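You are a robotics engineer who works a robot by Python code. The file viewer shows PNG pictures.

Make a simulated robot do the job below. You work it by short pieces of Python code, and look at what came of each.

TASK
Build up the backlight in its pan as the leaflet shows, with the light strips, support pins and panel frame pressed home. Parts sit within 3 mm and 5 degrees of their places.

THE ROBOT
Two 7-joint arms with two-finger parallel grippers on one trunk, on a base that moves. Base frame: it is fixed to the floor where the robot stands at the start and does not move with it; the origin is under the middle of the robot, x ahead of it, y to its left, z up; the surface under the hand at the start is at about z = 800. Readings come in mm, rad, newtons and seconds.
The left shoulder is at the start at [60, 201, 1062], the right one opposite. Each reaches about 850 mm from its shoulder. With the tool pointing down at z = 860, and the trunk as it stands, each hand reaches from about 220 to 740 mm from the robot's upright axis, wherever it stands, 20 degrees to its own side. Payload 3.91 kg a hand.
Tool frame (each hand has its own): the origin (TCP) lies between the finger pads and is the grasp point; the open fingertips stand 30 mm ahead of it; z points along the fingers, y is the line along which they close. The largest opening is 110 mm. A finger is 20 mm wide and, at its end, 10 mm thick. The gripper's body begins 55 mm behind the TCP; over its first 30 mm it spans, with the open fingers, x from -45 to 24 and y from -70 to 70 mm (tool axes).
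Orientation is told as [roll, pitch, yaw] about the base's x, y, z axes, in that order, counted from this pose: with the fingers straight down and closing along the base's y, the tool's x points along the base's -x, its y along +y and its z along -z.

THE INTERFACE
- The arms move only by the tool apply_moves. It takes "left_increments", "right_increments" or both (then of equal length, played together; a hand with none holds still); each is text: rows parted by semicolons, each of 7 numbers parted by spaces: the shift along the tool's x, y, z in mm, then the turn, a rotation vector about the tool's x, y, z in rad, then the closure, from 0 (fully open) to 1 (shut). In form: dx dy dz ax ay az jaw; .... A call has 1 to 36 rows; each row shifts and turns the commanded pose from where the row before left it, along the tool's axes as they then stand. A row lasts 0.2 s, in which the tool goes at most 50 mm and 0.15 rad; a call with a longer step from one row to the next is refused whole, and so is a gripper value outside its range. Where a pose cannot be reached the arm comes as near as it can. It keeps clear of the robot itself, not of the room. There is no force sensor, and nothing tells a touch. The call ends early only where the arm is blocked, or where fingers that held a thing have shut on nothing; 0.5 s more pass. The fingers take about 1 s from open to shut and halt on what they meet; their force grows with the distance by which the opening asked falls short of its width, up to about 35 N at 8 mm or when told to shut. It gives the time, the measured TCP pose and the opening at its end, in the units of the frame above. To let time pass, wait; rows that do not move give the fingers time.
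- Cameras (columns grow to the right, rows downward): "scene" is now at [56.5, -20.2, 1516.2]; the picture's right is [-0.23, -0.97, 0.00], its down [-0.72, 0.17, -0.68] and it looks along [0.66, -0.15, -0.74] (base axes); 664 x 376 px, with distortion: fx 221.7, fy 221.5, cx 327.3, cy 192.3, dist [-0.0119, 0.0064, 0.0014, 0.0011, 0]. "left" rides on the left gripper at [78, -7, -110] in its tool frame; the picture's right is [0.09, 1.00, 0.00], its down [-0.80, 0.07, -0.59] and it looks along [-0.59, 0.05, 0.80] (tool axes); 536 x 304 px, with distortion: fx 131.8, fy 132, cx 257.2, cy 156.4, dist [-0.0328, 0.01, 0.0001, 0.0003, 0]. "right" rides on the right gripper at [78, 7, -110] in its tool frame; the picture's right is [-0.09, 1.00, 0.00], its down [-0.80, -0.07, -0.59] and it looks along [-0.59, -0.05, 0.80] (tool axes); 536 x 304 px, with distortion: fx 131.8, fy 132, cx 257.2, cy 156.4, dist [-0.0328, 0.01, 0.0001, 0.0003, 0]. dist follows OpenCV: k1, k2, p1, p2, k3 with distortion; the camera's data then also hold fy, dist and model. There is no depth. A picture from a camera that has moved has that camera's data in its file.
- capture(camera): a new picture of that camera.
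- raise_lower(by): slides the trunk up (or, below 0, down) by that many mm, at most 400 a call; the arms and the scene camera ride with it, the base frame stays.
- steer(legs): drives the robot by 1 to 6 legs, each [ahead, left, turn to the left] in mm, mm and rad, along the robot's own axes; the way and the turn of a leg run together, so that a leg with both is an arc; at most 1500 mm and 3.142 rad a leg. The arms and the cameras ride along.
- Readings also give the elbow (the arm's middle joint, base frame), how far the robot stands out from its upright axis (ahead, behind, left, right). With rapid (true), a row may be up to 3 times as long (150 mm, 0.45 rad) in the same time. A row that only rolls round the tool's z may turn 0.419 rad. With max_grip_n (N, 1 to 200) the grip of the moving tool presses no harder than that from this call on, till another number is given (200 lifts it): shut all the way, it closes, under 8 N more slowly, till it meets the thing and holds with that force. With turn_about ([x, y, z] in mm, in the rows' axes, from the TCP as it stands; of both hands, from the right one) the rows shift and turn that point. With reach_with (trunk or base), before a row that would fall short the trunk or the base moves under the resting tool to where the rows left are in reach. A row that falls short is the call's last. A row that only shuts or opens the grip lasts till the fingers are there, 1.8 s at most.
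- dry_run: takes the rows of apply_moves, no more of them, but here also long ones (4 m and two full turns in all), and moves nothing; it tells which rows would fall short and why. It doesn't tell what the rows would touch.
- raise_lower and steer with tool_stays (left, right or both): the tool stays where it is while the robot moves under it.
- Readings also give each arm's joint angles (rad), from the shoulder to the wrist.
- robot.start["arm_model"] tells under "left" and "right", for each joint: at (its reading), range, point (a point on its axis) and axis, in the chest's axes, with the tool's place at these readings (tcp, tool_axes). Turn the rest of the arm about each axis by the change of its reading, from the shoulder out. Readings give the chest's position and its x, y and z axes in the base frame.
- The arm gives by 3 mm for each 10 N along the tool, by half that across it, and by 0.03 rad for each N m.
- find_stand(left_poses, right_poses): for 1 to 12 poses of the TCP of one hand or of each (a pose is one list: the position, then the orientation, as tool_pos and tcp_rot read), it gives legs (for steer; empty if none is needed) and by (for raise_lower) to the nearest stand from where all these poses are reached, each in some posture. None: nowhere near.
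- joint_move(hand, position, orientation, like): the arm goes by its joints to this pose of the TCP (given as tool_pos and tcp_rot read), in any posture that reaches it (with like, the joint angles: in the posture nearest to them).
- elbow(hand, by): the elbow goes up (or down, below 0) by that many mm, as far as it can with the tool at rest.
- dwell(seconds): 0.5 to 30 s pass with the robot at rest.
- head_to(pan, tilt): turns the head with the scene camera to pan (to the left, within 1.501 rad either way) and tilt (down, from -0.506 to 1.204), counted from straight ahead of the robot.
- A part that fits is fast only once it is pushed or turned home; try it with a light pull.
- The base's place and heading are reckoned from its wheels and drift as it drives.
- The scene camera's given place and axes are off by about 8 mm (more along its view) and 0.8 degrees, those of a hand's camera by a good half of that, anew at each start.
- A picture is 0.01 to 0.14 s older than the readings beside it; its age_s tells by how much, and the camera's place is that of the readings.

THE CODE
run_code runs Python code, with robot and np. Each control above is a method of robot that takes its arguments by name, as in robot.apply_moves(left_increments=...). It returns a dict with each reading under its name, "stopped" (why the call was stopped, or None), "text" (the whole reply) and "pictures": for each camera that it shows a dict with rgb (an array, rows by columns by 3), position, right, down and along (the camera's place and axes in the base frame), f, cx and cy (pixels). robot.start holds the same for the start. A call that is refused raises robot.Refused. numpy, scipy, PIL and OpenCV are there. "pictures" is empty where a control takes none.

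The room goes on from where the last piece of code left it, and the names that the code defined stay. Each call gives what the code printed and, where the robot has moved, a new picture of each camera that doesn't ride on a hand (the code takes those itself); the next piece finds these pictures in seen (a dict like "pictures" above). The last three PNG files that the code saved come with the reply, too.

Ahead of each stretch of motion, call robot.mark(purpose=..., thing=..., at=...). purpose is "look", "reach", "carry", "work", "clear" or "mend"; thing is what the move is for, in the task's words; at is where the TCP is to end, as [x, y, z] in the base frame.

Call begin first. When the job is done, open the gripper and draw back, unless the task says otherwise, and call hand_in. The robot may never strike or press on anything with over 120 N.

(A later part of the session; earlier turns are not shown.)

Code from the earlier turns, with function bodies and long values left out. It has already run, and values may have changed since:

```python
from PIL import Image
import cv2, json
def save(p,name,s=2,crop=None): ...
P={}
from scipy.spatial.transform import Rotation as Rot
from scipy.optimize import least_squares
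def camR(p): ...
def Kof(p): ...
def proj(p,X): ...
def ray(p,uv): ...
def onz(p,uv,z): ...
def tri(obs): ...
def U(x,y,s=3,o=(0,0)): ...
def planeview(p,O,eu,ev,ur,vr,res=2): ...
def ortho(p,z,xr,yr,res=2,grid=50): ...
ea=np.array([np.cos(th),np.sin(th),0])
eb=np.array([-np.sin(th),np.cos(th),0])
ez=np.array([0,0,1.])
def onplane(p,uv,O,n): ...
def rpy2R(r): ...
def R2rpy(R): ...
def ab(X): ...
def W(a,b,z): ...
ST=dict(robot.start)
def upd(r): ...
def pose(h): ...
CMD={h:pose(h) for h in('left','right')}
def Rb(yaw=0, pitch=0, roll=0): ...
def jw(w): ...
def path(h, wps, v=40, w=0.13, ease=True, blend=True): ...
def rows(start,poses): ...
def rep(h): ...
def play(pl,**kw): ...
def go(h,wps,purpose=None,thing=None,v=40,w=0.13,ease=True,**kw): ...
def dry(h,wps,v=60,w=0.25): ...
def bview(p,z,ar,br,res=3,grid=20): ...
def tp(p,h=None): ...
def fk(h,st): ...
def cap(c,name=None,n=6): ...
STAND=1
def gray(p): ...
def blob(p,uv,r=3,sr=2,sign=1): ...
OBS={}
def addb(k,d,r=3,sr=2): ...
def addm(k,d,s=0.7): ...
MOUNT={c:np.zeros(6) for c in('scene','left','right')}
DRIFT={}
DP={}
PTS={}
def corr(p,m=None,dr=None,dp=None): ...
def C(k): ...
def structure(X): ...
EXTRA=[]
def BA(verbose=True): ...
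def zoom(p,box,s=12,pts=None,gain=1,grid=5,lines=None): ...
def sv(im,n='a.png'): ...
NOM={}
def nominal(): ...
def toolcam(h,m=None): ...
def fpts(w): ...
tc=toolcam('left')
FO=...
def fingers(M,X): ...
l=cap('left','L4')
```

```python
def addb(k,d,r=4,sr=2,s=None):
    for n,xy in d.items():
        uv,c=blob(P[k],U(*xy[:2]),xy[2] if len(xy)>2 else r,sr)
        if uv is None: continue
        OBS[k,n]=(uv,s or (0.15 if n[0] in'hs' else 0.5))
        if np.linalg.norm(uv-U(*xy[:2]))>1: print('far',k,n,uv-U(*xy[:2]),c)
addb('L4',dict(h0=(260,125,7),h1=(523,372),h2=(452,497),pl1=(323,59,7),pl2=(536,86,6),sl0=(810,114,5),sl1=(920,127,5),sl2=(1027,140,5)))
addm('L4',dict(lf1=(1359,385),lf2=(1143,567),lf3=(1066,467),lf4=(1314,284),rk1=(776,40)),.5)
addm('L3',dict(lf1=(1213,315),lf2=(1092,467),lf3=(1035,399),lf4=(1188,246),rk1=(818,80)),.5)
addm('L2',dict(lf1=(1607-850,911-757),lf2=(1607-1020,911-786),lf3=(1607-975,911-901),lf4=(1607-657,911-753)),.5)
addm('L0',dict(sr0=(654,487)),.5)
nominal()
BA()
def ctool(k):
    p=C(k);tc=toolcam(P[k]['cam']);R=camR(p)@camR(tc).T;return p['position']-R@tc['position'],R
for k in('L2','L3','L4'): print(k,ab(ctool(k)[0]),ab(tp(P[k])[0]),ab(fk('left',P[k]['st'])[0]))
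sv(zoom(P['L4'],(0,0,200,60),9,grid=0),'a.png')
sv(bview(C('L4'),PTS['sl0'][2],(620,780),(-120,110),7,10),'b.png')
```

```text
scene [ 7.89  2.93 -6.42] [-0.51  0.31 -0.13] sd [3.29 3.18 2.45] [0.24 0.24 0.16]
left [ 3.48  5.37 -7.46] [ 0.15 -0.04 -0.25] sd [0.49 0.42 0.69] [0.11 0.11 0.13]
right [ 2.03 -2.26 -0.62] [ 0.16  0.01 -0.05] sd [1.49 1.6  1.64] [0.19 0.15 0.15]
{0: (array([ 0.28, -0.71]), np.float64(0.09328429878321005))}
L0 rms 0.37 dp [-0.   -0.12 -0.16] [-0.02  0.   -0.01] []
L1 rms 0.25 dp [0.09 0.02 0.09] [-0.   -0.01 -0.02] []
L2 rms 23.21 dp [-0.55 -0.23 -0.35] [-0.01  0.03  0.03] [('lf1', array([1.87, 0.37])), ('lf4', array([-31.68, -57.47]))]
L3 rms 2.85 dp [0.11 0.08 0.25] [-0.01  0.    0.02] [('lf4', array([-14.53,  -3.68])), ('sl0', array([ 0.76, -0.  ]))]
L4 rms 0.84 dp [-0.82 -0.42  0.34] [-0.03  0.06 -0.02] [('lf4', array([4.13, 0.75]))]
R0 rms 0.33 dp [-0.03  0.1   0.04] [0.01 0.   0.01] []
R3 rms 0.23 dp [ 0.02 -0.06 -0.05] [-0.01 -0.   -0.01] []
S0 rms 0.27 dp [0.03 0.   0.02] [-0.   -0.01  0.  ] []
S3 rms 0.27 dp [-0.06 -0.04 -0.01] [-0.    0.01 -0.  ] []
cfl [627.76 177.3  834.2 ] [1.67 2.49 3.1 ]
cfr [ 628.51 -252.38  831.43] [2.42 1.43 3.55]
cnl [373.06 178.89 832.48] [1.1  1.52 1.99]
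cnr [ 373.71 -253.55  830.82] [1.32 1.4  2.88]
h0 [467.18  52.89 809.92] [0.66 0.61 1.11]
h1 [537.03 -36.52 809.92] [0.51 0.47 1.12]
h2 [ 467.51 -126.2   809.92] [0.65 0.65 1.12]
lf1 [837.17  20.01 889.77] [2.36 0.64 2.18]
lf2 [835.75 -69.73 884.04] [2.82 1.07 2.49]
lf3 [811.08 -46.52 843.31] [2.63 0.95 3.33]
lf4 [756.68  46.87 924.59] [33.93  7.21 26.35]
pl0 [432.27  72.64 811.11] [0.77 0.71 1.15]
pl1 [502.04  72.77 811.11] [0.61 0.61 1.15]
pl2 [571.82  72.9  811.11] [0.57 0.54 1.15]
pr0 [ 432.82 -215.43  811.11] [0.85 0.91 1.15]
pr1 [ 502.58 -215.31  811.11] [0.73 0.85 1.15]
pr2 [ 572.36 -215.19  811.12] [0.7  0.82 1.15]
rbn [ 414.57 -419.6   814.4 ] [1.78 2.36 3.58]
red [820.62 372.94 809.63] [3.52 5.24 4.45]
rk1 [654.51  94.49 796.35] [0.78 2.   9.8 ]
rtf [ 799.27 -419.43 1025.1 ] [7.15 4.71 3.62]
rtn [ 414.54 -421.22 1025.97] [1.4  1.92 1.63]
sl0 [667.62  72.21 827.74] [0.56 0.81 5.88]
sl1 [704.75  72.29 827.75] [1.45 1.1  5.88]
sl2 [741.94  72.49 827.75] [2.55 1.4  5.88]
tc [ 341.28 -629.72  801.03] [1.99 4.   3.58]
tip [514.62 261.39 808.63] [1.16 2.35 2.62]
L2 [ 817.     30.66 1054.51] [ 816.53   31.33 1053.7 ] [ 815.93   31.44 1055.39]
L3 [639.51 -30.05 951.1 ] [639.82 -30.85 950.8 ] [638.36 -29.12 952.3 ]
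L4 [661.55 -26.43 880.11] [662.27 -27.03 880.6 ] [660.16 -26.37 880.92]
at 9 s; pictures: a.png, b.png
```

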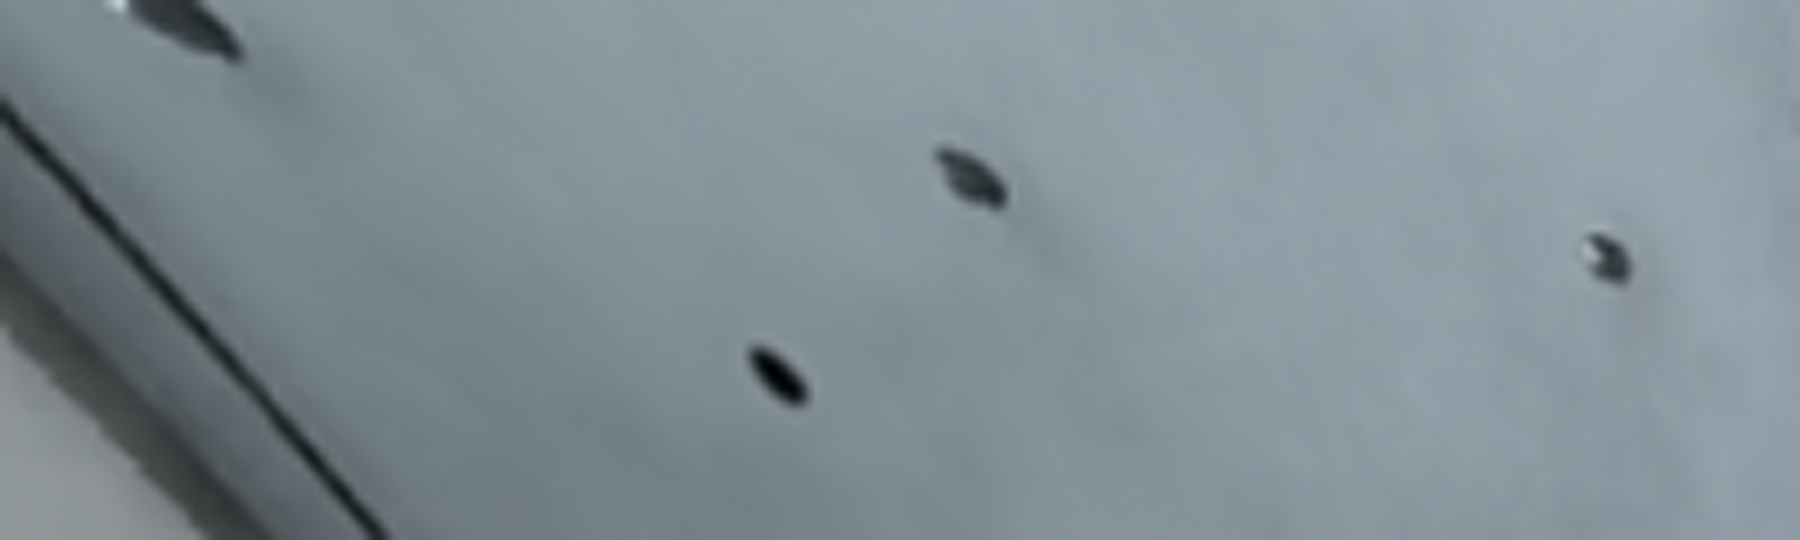

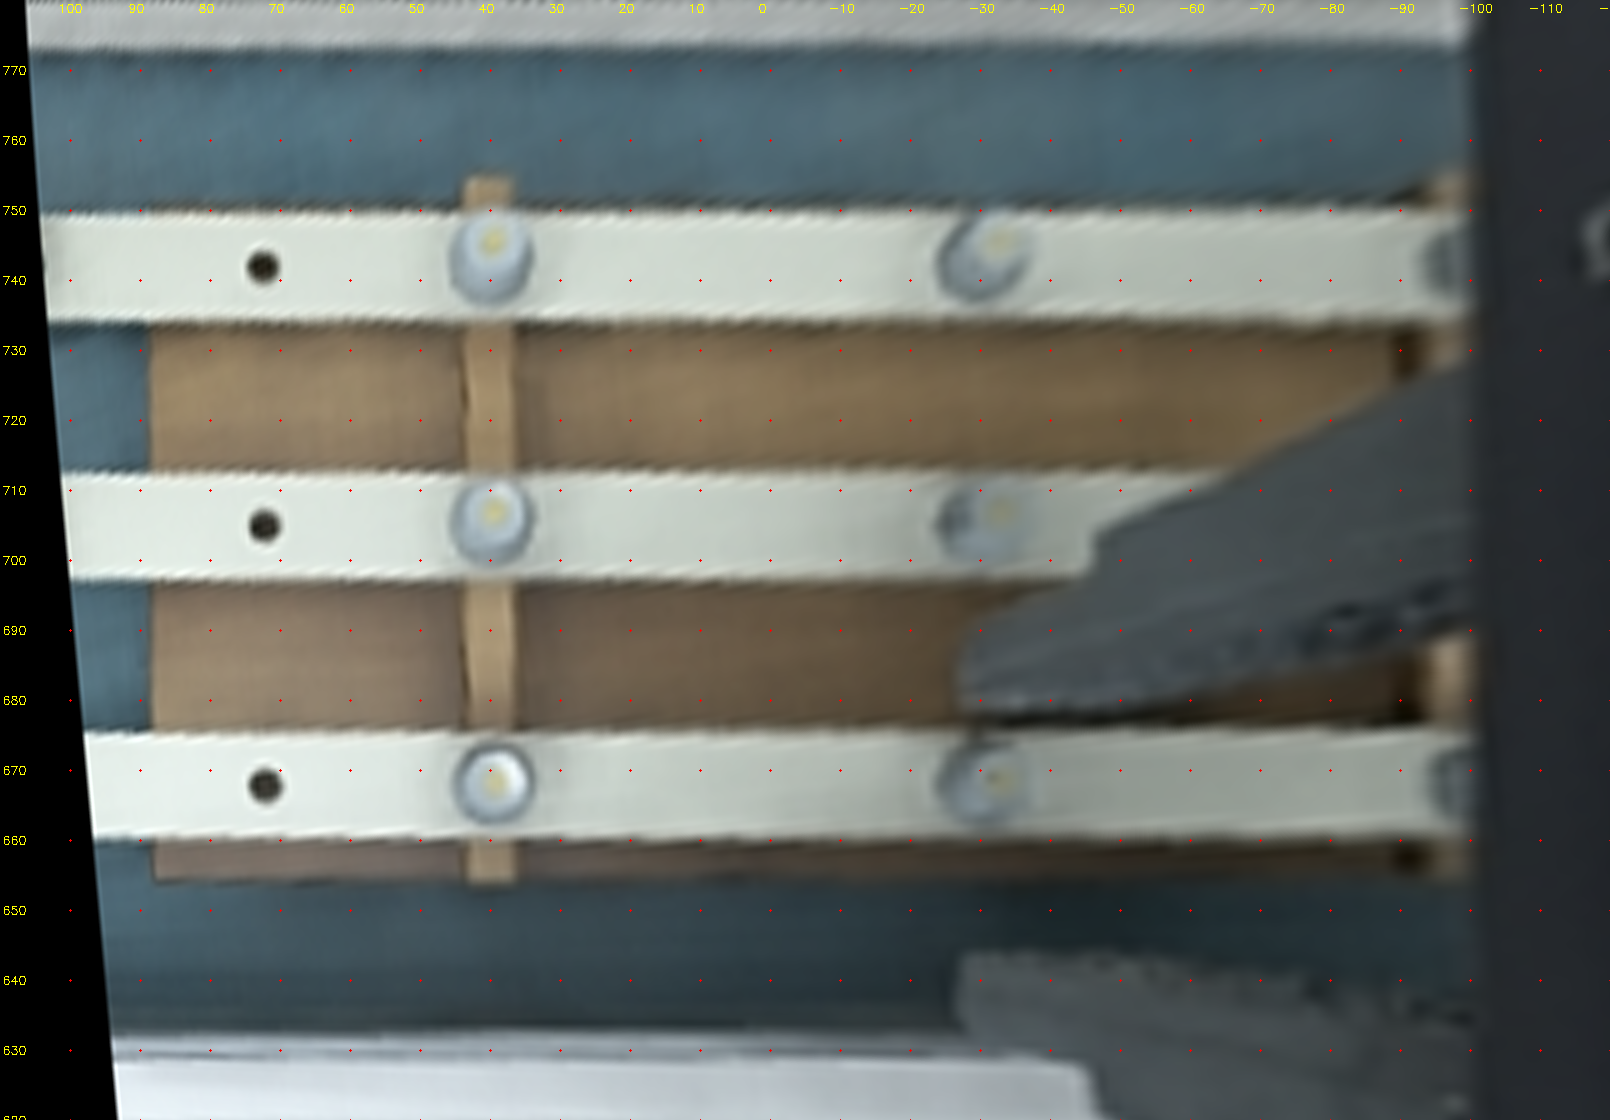

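```python
for k in list(OBS):
    if k[1]=='lf4': del OBS[k]
del PTS['lf4']
def cblob(p,uv,r=4):
    im=(p['f32'] if 'f32' in p else p['rgb'].astype(np.float32)); q={'f32':np.repeat((im[...,2]-im[...,0])[...,None],3,2)}; return blob(q,uv,r,2)
for k,d in dict(L1=[(881,412),(873,441),(866,467)],S3=[(670,698),(673,671),(675,647)],R3=[(1140,391),(1126,419),(1114,444)],S0=[(620,677),(614,654),(609,633)]).items():
    for i,xy in enumerate(d): OBS[k,'plug%d'%i]=(cblob(P[k],U(*xy))[0],.4)
for k,d in dict(L4=[(799,229),(900,240),(998,251),(779,402),(858,408),(936,415)],L3=[(832,213),(905,221),(976,228),(813,349),(873,354),(933,359)]).items():
    for i,xy in enumerate(d[:3]):
        q={'f32':np.repeat((P[k]['f32'][...,2]-P[k]['f32'][...,0])[...,None],3,2)}; OBS[k,'led%d'%i]=(blob(q,U(*xy),3,1)[0],.3)
addb('L1',dict(sl0=(824,408),sl1=(818,437)),r=2,sr=1,s=.4)
BA();BA(False)
for k in('L2','L3','L4'): print(k,ab(ctool(k)[0]),ab(tp(P[k])[0]),ab(fk('left',P[k]['st'])[0]))
z=PTS['sl0'][2];print(z)
sv(np.vstack([bview(C(k),z,(640,770),(-250,170),4,10) for k in('L4','L1','S3')]),'b.png')
```

```text
far L1 sl0 [-0.33  2.74] 82.333336
scene [ 8.69  3.49 -8.38] [-0.53  0.32 -0.01] sd [2.97 3.1  2.37] [0.23 0.21 0.15]
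left [ 4.11  5.27 -6.75] [ 0.2  -0.12 -0.08] sd [0.45 0.41 0.62] [0.1  0.1  0.12]
right [ 1.14 -2.62 -0.48] [ 0.23 -0.04  0.05] sd [1.45 1.6  1.6 ] [0.19 0.15 0.15]
{0: (array([-0.21, -0.98]), np.float64(0.1232642671517918))}
L0 rms 0.36 dp [ 0.02 -0.13 -0.1 ] [-0.02 -0.01 -0.  ] []
L1 rms 0.46 dp [ 0.16 -0.04  0.15] [-0.01 -0.02 -0.  ] [('sl0', array([ 0.27, -2.32]))]
L2 rms 0.42 dp [-0.14  0.05 -0.02] [ 0.    0.01 -0.  ] []
L3 rms 0.24 dp [0.41 0.32 0.24] [ 0.03 -0.03  0.03] [('led1', array([-1.  , -0.22]))]
L4 rms 0.17 dp [-0.41 -0.17 -0.26] [-0.    0.01 -0.03] []
R0 rms 0.33 dp [-0.05  0.11  0.05] [0.02 0.   0.01] []
R3 rms 0.28 dp [ 0.04 -0.07 -0.08] [-0.02 -0.   -0.01] []
S0 rms 0.25 dp [0.02 0.01 0.01] [ 0. -0.  0.] []
S3 rms 0.26 dp [-0.05 -0.05 -0.01] [-0.01  0.01 -0.01] []
cfl [629.19 178.63 831.53] [1.67 2.48 3.08]
cfr [ 628.77 -253.31  828.89] [2.41 1.42 3.54]
cnl [373.1  180.75 829.97] [1.08 1.5  1.96]
cnr [ 372.84 -254.03  828.23] [1.3  1.38 2.87]
h0 [467.4   53.78 807.33] [0.64 0.59 1.05]
h1 [537.42 -36.26 807.33] [0.48 0.47 1.05]
h2 [ 467.34 -126.24  807.33] [0.63 0.64 1.05]
led0 [669.89  38.95 823.18] [0.89 0.54 7.25]
led1 [712.89  38.29 812.8 ] [ 5.13  0.55 17.24]
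led2 [754.81  38.39 811.15] [ 5.51  0.9  11.24]
lf1 [838.39  19.56 888.85] [2.11 0.6  1.97]
lf2 [836.38 -69.47 883.3 ] [2.69 1.02 2.39]
lf3 [811.29 -45.74 843.53] [2.45 0.92 3.13]
pl0 [432.3   73.82 808.43] [0.75 0.69 1.09]
pl1 [502.5   73.8  808.42] [0.59 0.59 1.09]
pl2 [572.71  73.78 808.42] [0.54 0.52 1.09]
plug0 [669.86 141.17 809.54] [1.47 1.82 2.69]
plug1 [711.15 140.7  810.36] [1.88 2.06 2.95]
plug2 [754.   142.24 805.53] [2.08 2.22 3.15]
pr0 [ 432.22 -215.81  808.42] [0.82 0.9  1.09]
pr1 [ 502.42 -215.84  808.43] [0.69 0.84 1.09]
pr2 [ 572.63 -215.87  808.43] [0.67 0.81 1.09]
rbn [ 413.55 -420.95  811.61] [1.75 2.34 3.57]
red [824.21 375.65 806.29] [3.47 5.03 4.39]
rk1 [655.95  94.1  798.72] [0.74 1.89 9.29]
rtf [ 799.97 -421.62 1023.3 ] [6.98 4.64 3.56]
rtn [ 413.67 -422.77 1024.14] [1.37 1.87 1.58]
sl0 [669.66  73.47 816.81] [0.5  0.66 4.02]
sl1 [708.85  73.49 816.81] [1.07 0.83 4.02]
sl2 [748.1   73.58 816.81] [1.8  1.02 4.02]
tc [ 339.44 -631.94  798.13] [1.93 3.93 3.53]
tip [515.63 263.52 805.84] [1.15 2.31 2.58]
L2 [ 817.42   30.89 1054.88] [ 816.53   31.33 1053.7 ] [ 815.93   31.44 1055.39]
L3 [639.89 -29.72 951.04] [639.82 -30.85 950.8 ] [638.36 -29.12 952.3 ]
L4 [662.06 -26.12 879.46] [662.27 -27.03 880.6 ] [660.16 -26.37 880.92]
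816.8088857348176
at 9 s; pictures: b.png
```

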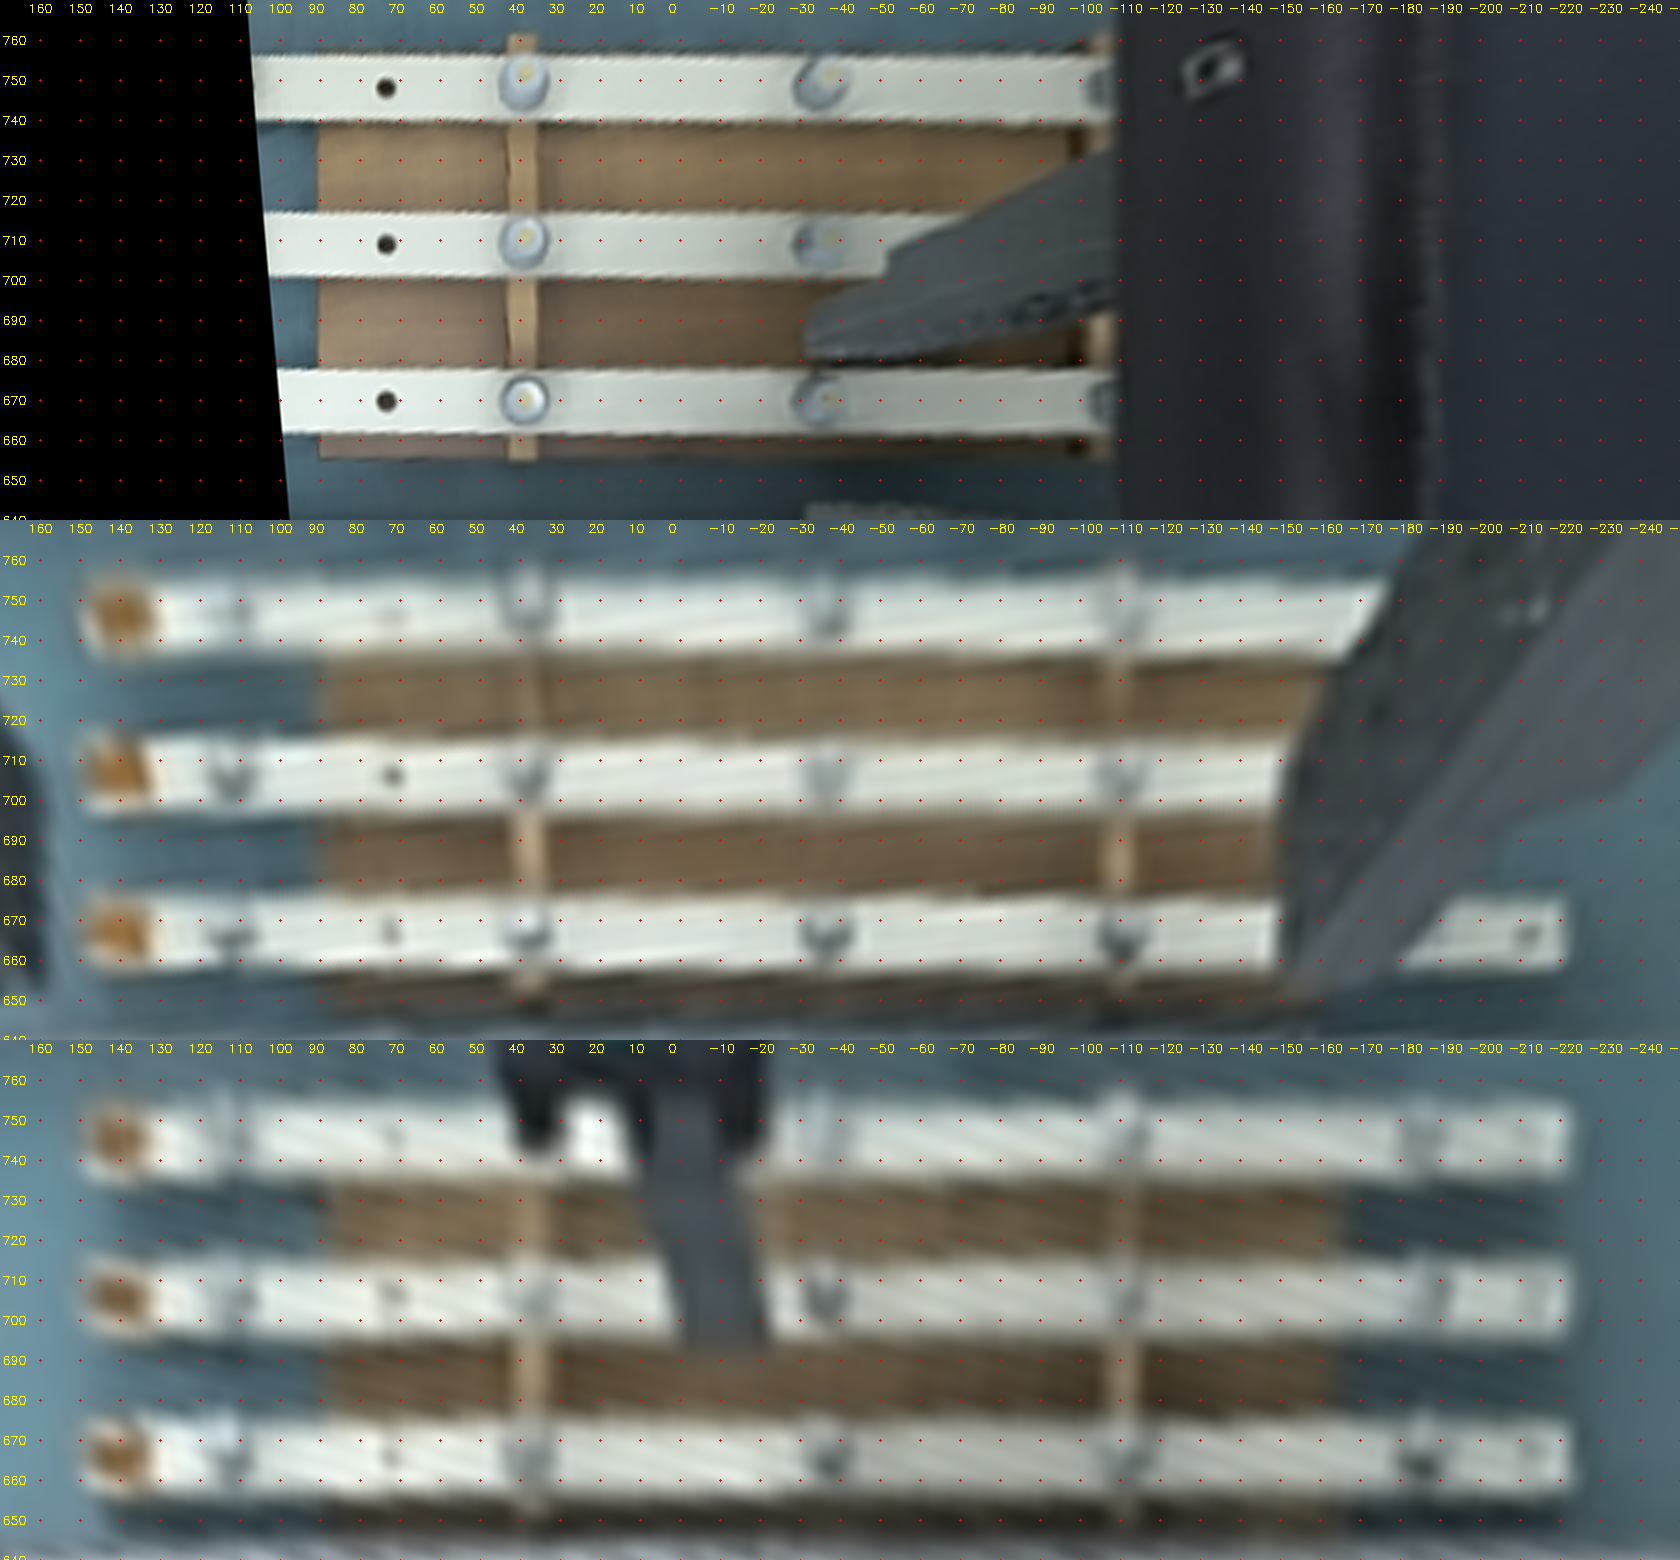

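```python
from scipy.ndimage import map_coordinates
del OBS['L1','sl0']
for k in list(OBS):
    if k[1].startswith('led'): del OBS[k]
OBS['L1','sl0']=(proj(C('L1'),W(666.8,72,816.8)),.3);OBS['L1','sr0']=(proj(C('L1'),W(666,-212,816.8)),.3)
BA(False)
def WW(a,b,z): return np.asarray(a)[...,None]*ea+np.asarray(b)[...,None]*eb+np.asarray(z)[...,None]*ez
def samp(p,X,ch=None):
    uv=proj(p,X); im=gray(p) if ch is None else (p['f32'] if 'f32' in p else p['rgb'].astype(np.float32))@np.array(ch,np.float32); return map_coordinates(im,[uv[...,1],uv[...,0]],order=1)
def band(prof,t):
    g=np.gradient(prof);n=len(t)//2; out=[]
    for gg in(g*(np.arange(len(t))<n),-g*(np.arange(len(t))>n)):
        i=gg.argmax(); w=np.maximum(gg-.3*gg[i],0)*(np.abs(t-t[i])<4); out.append((w*t).sum()/w.sum())
    return out
def stripa(p,a0,b0,b1,z,hw=15):
    t=np.arange(-hw,hw,.1)+a0; bb=np.linspace(b0,b1,40); return band(samp(p,WW(t[:,None],bb[None,:],z),[0,.5,.5]).mean(1),t)
for i,a0 in enumerate((670,710,751)):
    A=[];B=[]
    for k in('L0','L1','L3','L4','S3','R3'):
        if k=='L0' and i==2: continue
        p=C(k); e=stripa(p,a0,48,66,811); c=ab(p['position']); m=np.mean(e); s=(m-c[0])/(c[2]-811); print(i,k,'%.2f w %.2f slope %.2f'%(m,e[1]-e[0],s)); A.append([1,s]);B.append(m)
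    print(np.linalg.lstsq(np.array(A),np.array(B),rcond=None)[0]+[0,811])
for n in('h0','h1','h2','sl0','sl1','sl2','sr0','pl1','pr1'):print(n,ab(PTS[n]))
print([np.mean(stripa(C('L3'),670,b,b+15,811)) for b in(50,10,-20,-65)])
```

```text
0 L0 670.27 w 16.97 slope 0.72
0 L1 670.01 w 18.21 slope 0.49
0 L3 670.09 w 16.32 slope 0.13
0 L4 670.03 w 16.35 slope 0.06
0 S3 670.12 w 17.30 slope 0.72
0 R3 666.90 w 12.44 slope 0.53
[669.79 810.51]
1 L0 710.16 w 18.02 slope 0.82
1 L1 709.24 w 17.19 slope 0.59
1 L3 710.50 w 16.51 slope 0.28
1 L4 710.36 w 16.45 slope 0.27
1 S3 709.81 w 16.97 slope 0.78
1 R3 707.94 w 17.99 slope 0.62
[710.45 809.61]
2 L1 750.06 w 16.13 slope 0.69
2 L3 750.85 w 16.58 slope 0.44
2 L4 750.81 w 16.52 slope 0.49
2 S3 749.62 w 17.56 slope 0.84
2 R3 755.50 w 15.19 slope 0.72
[750.68 812.09]
h0 [467.55  53.65 807.51]
h1 [537.52 -36.28 807.51]
h2 [ 467.54 -126.18  807.51]
sl0 [669.96  74.09 810.6 ]
sl1 [710.42  74.13 810.6 ]
sl2 [750.88  74.23 810.6 ]
sr0 [ 665.65 -211.16  817.92]
pl1 [502.61  73.66 808.61]
pr1 [ 502.6  -215.74  808.61]
[np.float64(670.1378345522162), np.float64(669.9594773235522), np.float64(670.0053064735962), np.float64(669.9344904445799)]
at 9 s; pictures: none, as the robot has not moved
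```

```python
del OBS['L1','sr0']
go('left',[(W(669.8,-20,862),Rb(-89.9)),(W(669.8,-20,838),None,None,15)],'reach','light strip',v=20)
l=cap('left','L5'); save(l,'a.png',3)
def fblob(p,X,r=6,sr=2.5,res=5):
    # dark blob centroid in the rectified horizontal plane through X
    c=ab(X);n=int((r+sr+1)*res);t=np.arange(-n,n+1)/res
    G=WW(c[0]+t[:,None],c[1]+t[None,:],c[2]); uv=proj(p,X)
    if not(3<uv[0]<p['rgb'].shape[1]-4 and 3<uv[1]<(160 if p['cam']!='scene' else 370)): return None,0
    uvs=proj(p,G);g=map_coordinates(gray(p),[uvs[...,1],uvs[...,0]],order=1,mode='nearest')
    q,cc=blob({'f32':g[...,None]},(n,n),int(r*res),int(sr*res))
    if q is None: return None,0
    return W(c[0]+(q[1]-n)/res,c[1]+(q[0]-n)/res,c[2]),cc
def auto(k,names,r=5,sr=2.5,minc=20):
    p=C(k)
    for n in names:
        X,c=fblob(p,PTS[n],r,sr)
        if X is None or c<minc: print(n,'not seen',c);continue
        OBS[k,n]=(proj(p,X),.15 if n[0] in'hs' else .5); print(n,ab(X-PTS[n])[:2],int(c),end='; ')
    print()
auto('L5',['h0','h1','pl2','sl0','sl1','sl2'])
BA(False)
for n in('h0','h1','h2','sl0','sl1','sl2','pl1','pr1'):print(n,ab(PTS[n]))
print(ab(ctool('L5')[0]),DP['L5'])
```

```text
left abz [667.1  -20.97 838.2 ] err [-2.7  -0.97  0.2 ] rot err deg [ 0.17 -0.11 -0.21] w 28.9 q [-0.049, 1.066, 0.276, 1.332, -0.731, 0.974, -0.902] chest [135.0, -75.3, 1061.3] t 10.0 stopped None
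h0 [-1.53 -1.02] 122; h1 [-1.37 -1.63] 121; pl2 [-0.86 -1.23] 103; sl0 [-0.55 -1.22] 178; sl1 [-0.18 -1.25] 188; sl2 [ 0.04 -1.44] 196; 
h0 [467.8   53.27 808.68]
h1 [537.54 -36.44 808.68]
h2 [ 467.74 -126.12  808.69]
sl0 [669.51  73.52 812.68]
sl1 [709.68  73.57 812.68]
sl2 [749.75  73.6  812.68]
pl1 [502.77  73.19 809.72]
pr1 [ 502.69 -215.53  809.72]
[666.97 -20.87 838.8 ] [-0.    0.71 -0.26  0.   -0.    0.  ]
at 10 s; pictures: scene, a.png
```

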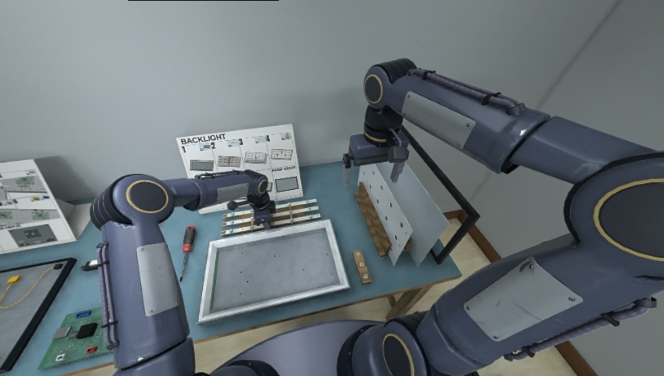

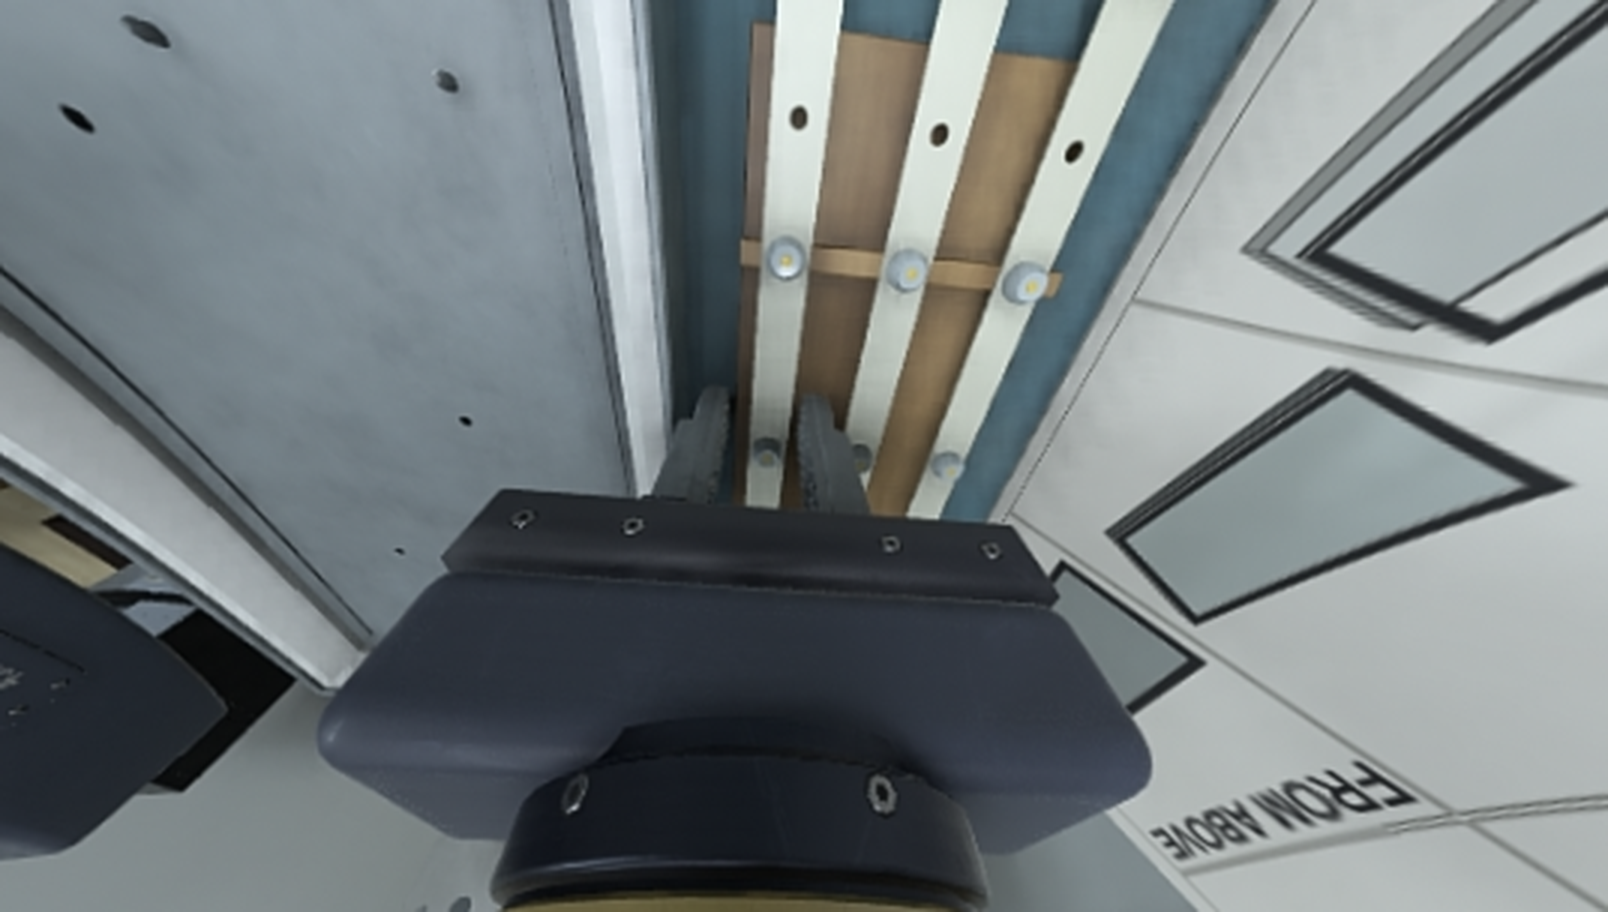

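```python
zf=PTS['h0'][2]
sv(np.hstack([bview(C('L5'),zf,(a-15,a+15),(b-10,b+10),20,5) for a,b in[(467,53),(502,73),(572,73)]]+[bview(C('L4'),zf,(417,447),(63,83),20,5)]),'a.png')
sv(bview(C('L5'),PTS['sl0'][2],(640,770),(-70,100),10,10),'b.png')
sv(bview(C('L5'),zf,(340,660),(-260,100),4,10),'c.png')
print(ab(C('L5')['position']),MOUNT['left'])
for k in P:
    if k in DP: print(k,ab(DP[k][:3]),np.degrees(ab(DP[k][3:])))
```

```text
[664.09  57.72 957.55] [ 4.17  5.11 -6.92  0.   -0.   -0.  ]
L1 [ 0.21 -0.04  0.18] [-0.01 -0.03 -0.01]
L2 [-0.17 -0.   -0.02] [-0.    0.02 -0.  ]
L3 [0.35 0.07 0.38] [ 0.02 -0.03  0.02]
S3 [-0.05 -0.05 -0.01] [-0.    0.01 -0.01]
R3 [ 0.05 -0.07 -0.07] [-0.02 -0.   -0.01]
S0 [0.02 0.01 0.01] [ 0.   -0.    0.01]
L0 [ 0.03 -0.14 -0.14] [-0.02 -0.01 -0.01]
R0 [-0.05  0.12  0.05] [0.02 0.   0.01]
L4 [-0.59 -0.6  -0.09] [-0.01  0.05 -0.05]
L5 [ 0.18  0.69 -0.26] [ 0.03 -0.02  0.05]
at 10 s; pictures: a.png, b.png, c.png
```

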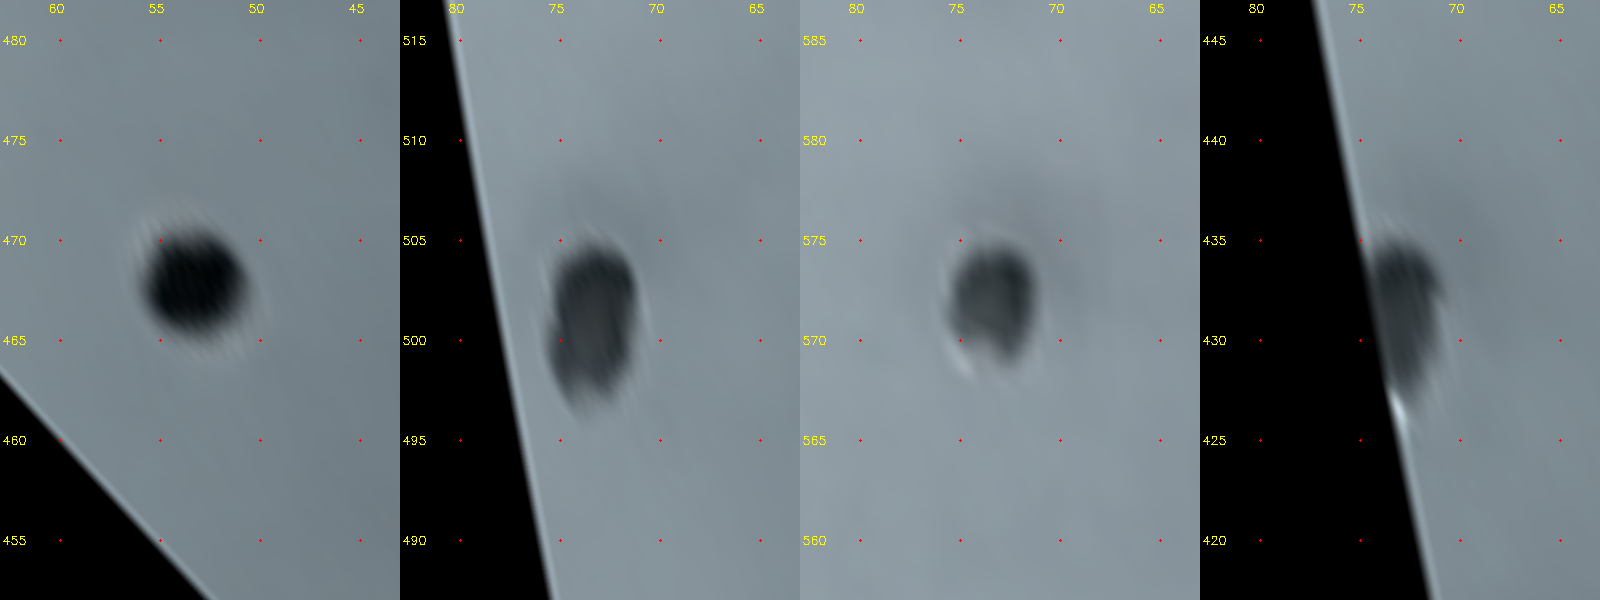

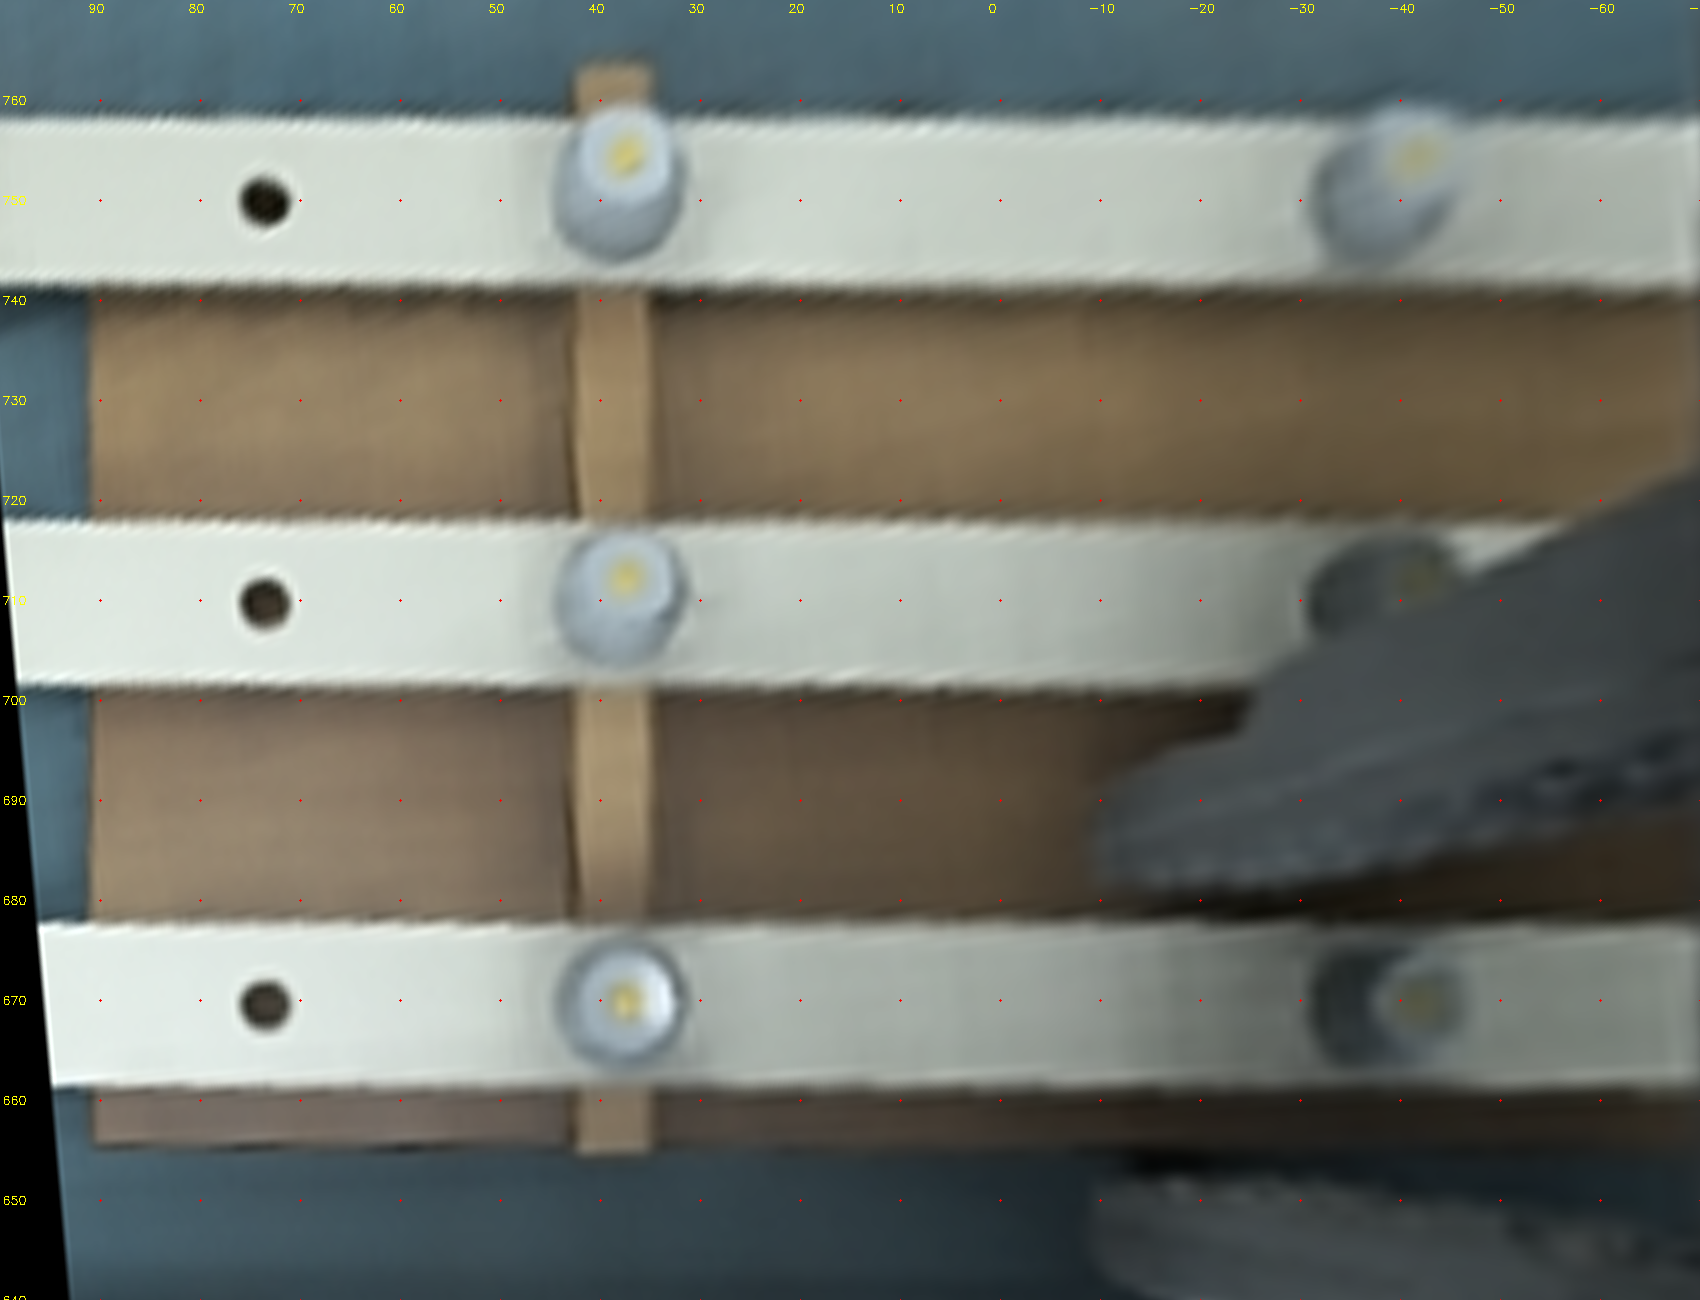

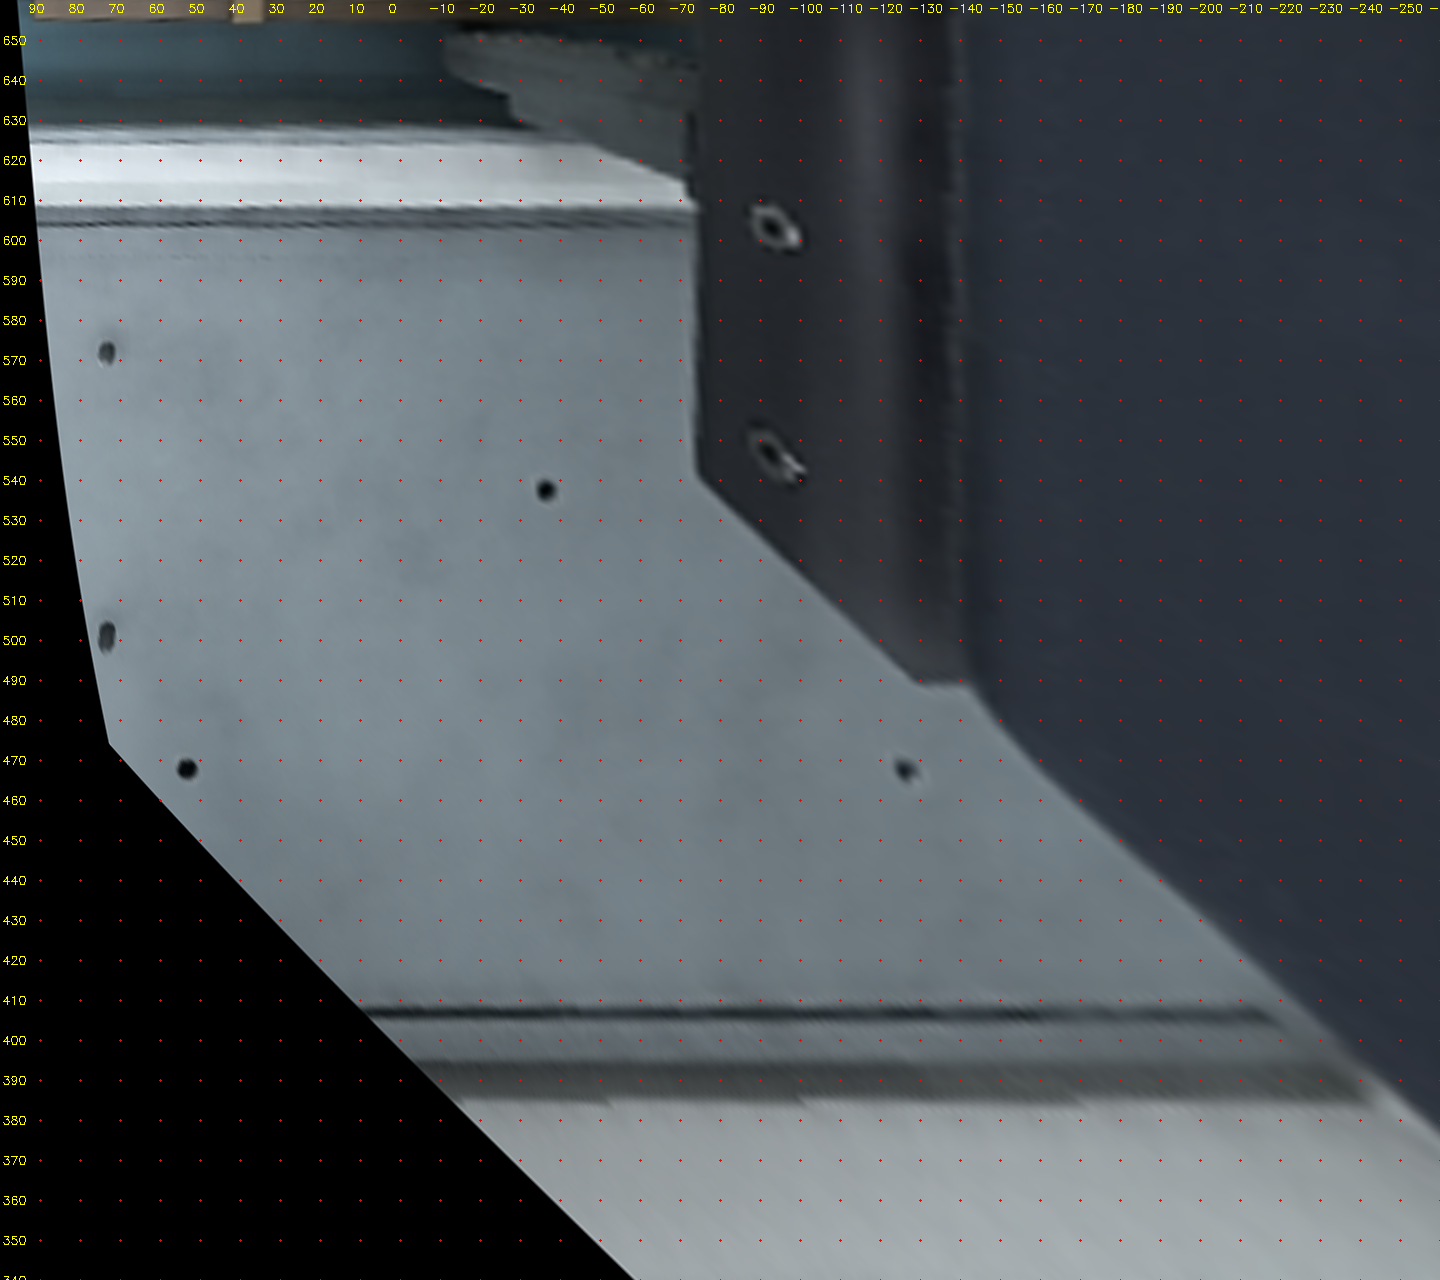

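```python
def rel(h,da=0,db=0,dz=0,yaw=0): return CMD[h][0]+W(da,db,dz),Rot.from_rotvec([0,0,np.radians(yaw)]).as_matrix()@CMD[h][1]
def grip(h,j,**kw): return play({h:[(CMD[h][0],CMD[h][1],j)]},**kw)
go('left',[rel('left',2.6,0,.5,.15)],'reach','light strip')
grip('left',1,max_grip_n=22)
l=cap('left','L6')
go('left',[rel('left',0,0,48)],'carry','light strip',v=25)
l=cap('left','L7'); 
sv(np.hstack([zoom(P[k],(200,0,330,180),5,grid=0) for k in('L5','L6','L7')]))
```

```text
left abz [669.45 -21.09 837.8 ] err [-2.95 -1.09 -0.7 ] rot err deg [0.   0.   0.15] w 28.9 q [-0.052, 1.073, 0.274, 1.316, -0.728, 0.983, -0.901] chest [135.1, -75.4, 1061.3] t 10.5 stopped None
left abz [670.25 -21.2  838.8 ] err [-2.15 -1.2   0.3 ] rot err deg [0.23 0.17 0.15] w 14.9 q [-0.052, 1.075, 0.276, 1.311, -0.724, 0.991, -0.904] chest [135.0, -75.3, 1061.3] t 12.0 stopped None
left abz [671.07 -22.76 885.8 ] err [-1.33 -2.76 -0.7 ] rot err deg [0.23 0.17 0.15] w 14.8 q [-0.073, 0.995, 0.3, 1.304, -0.686, 1.079, -0.922] chest [135.0, -75.3, 1061.3] t 13.1 stopped None
at 13 s; pictures: scene, a.png
```

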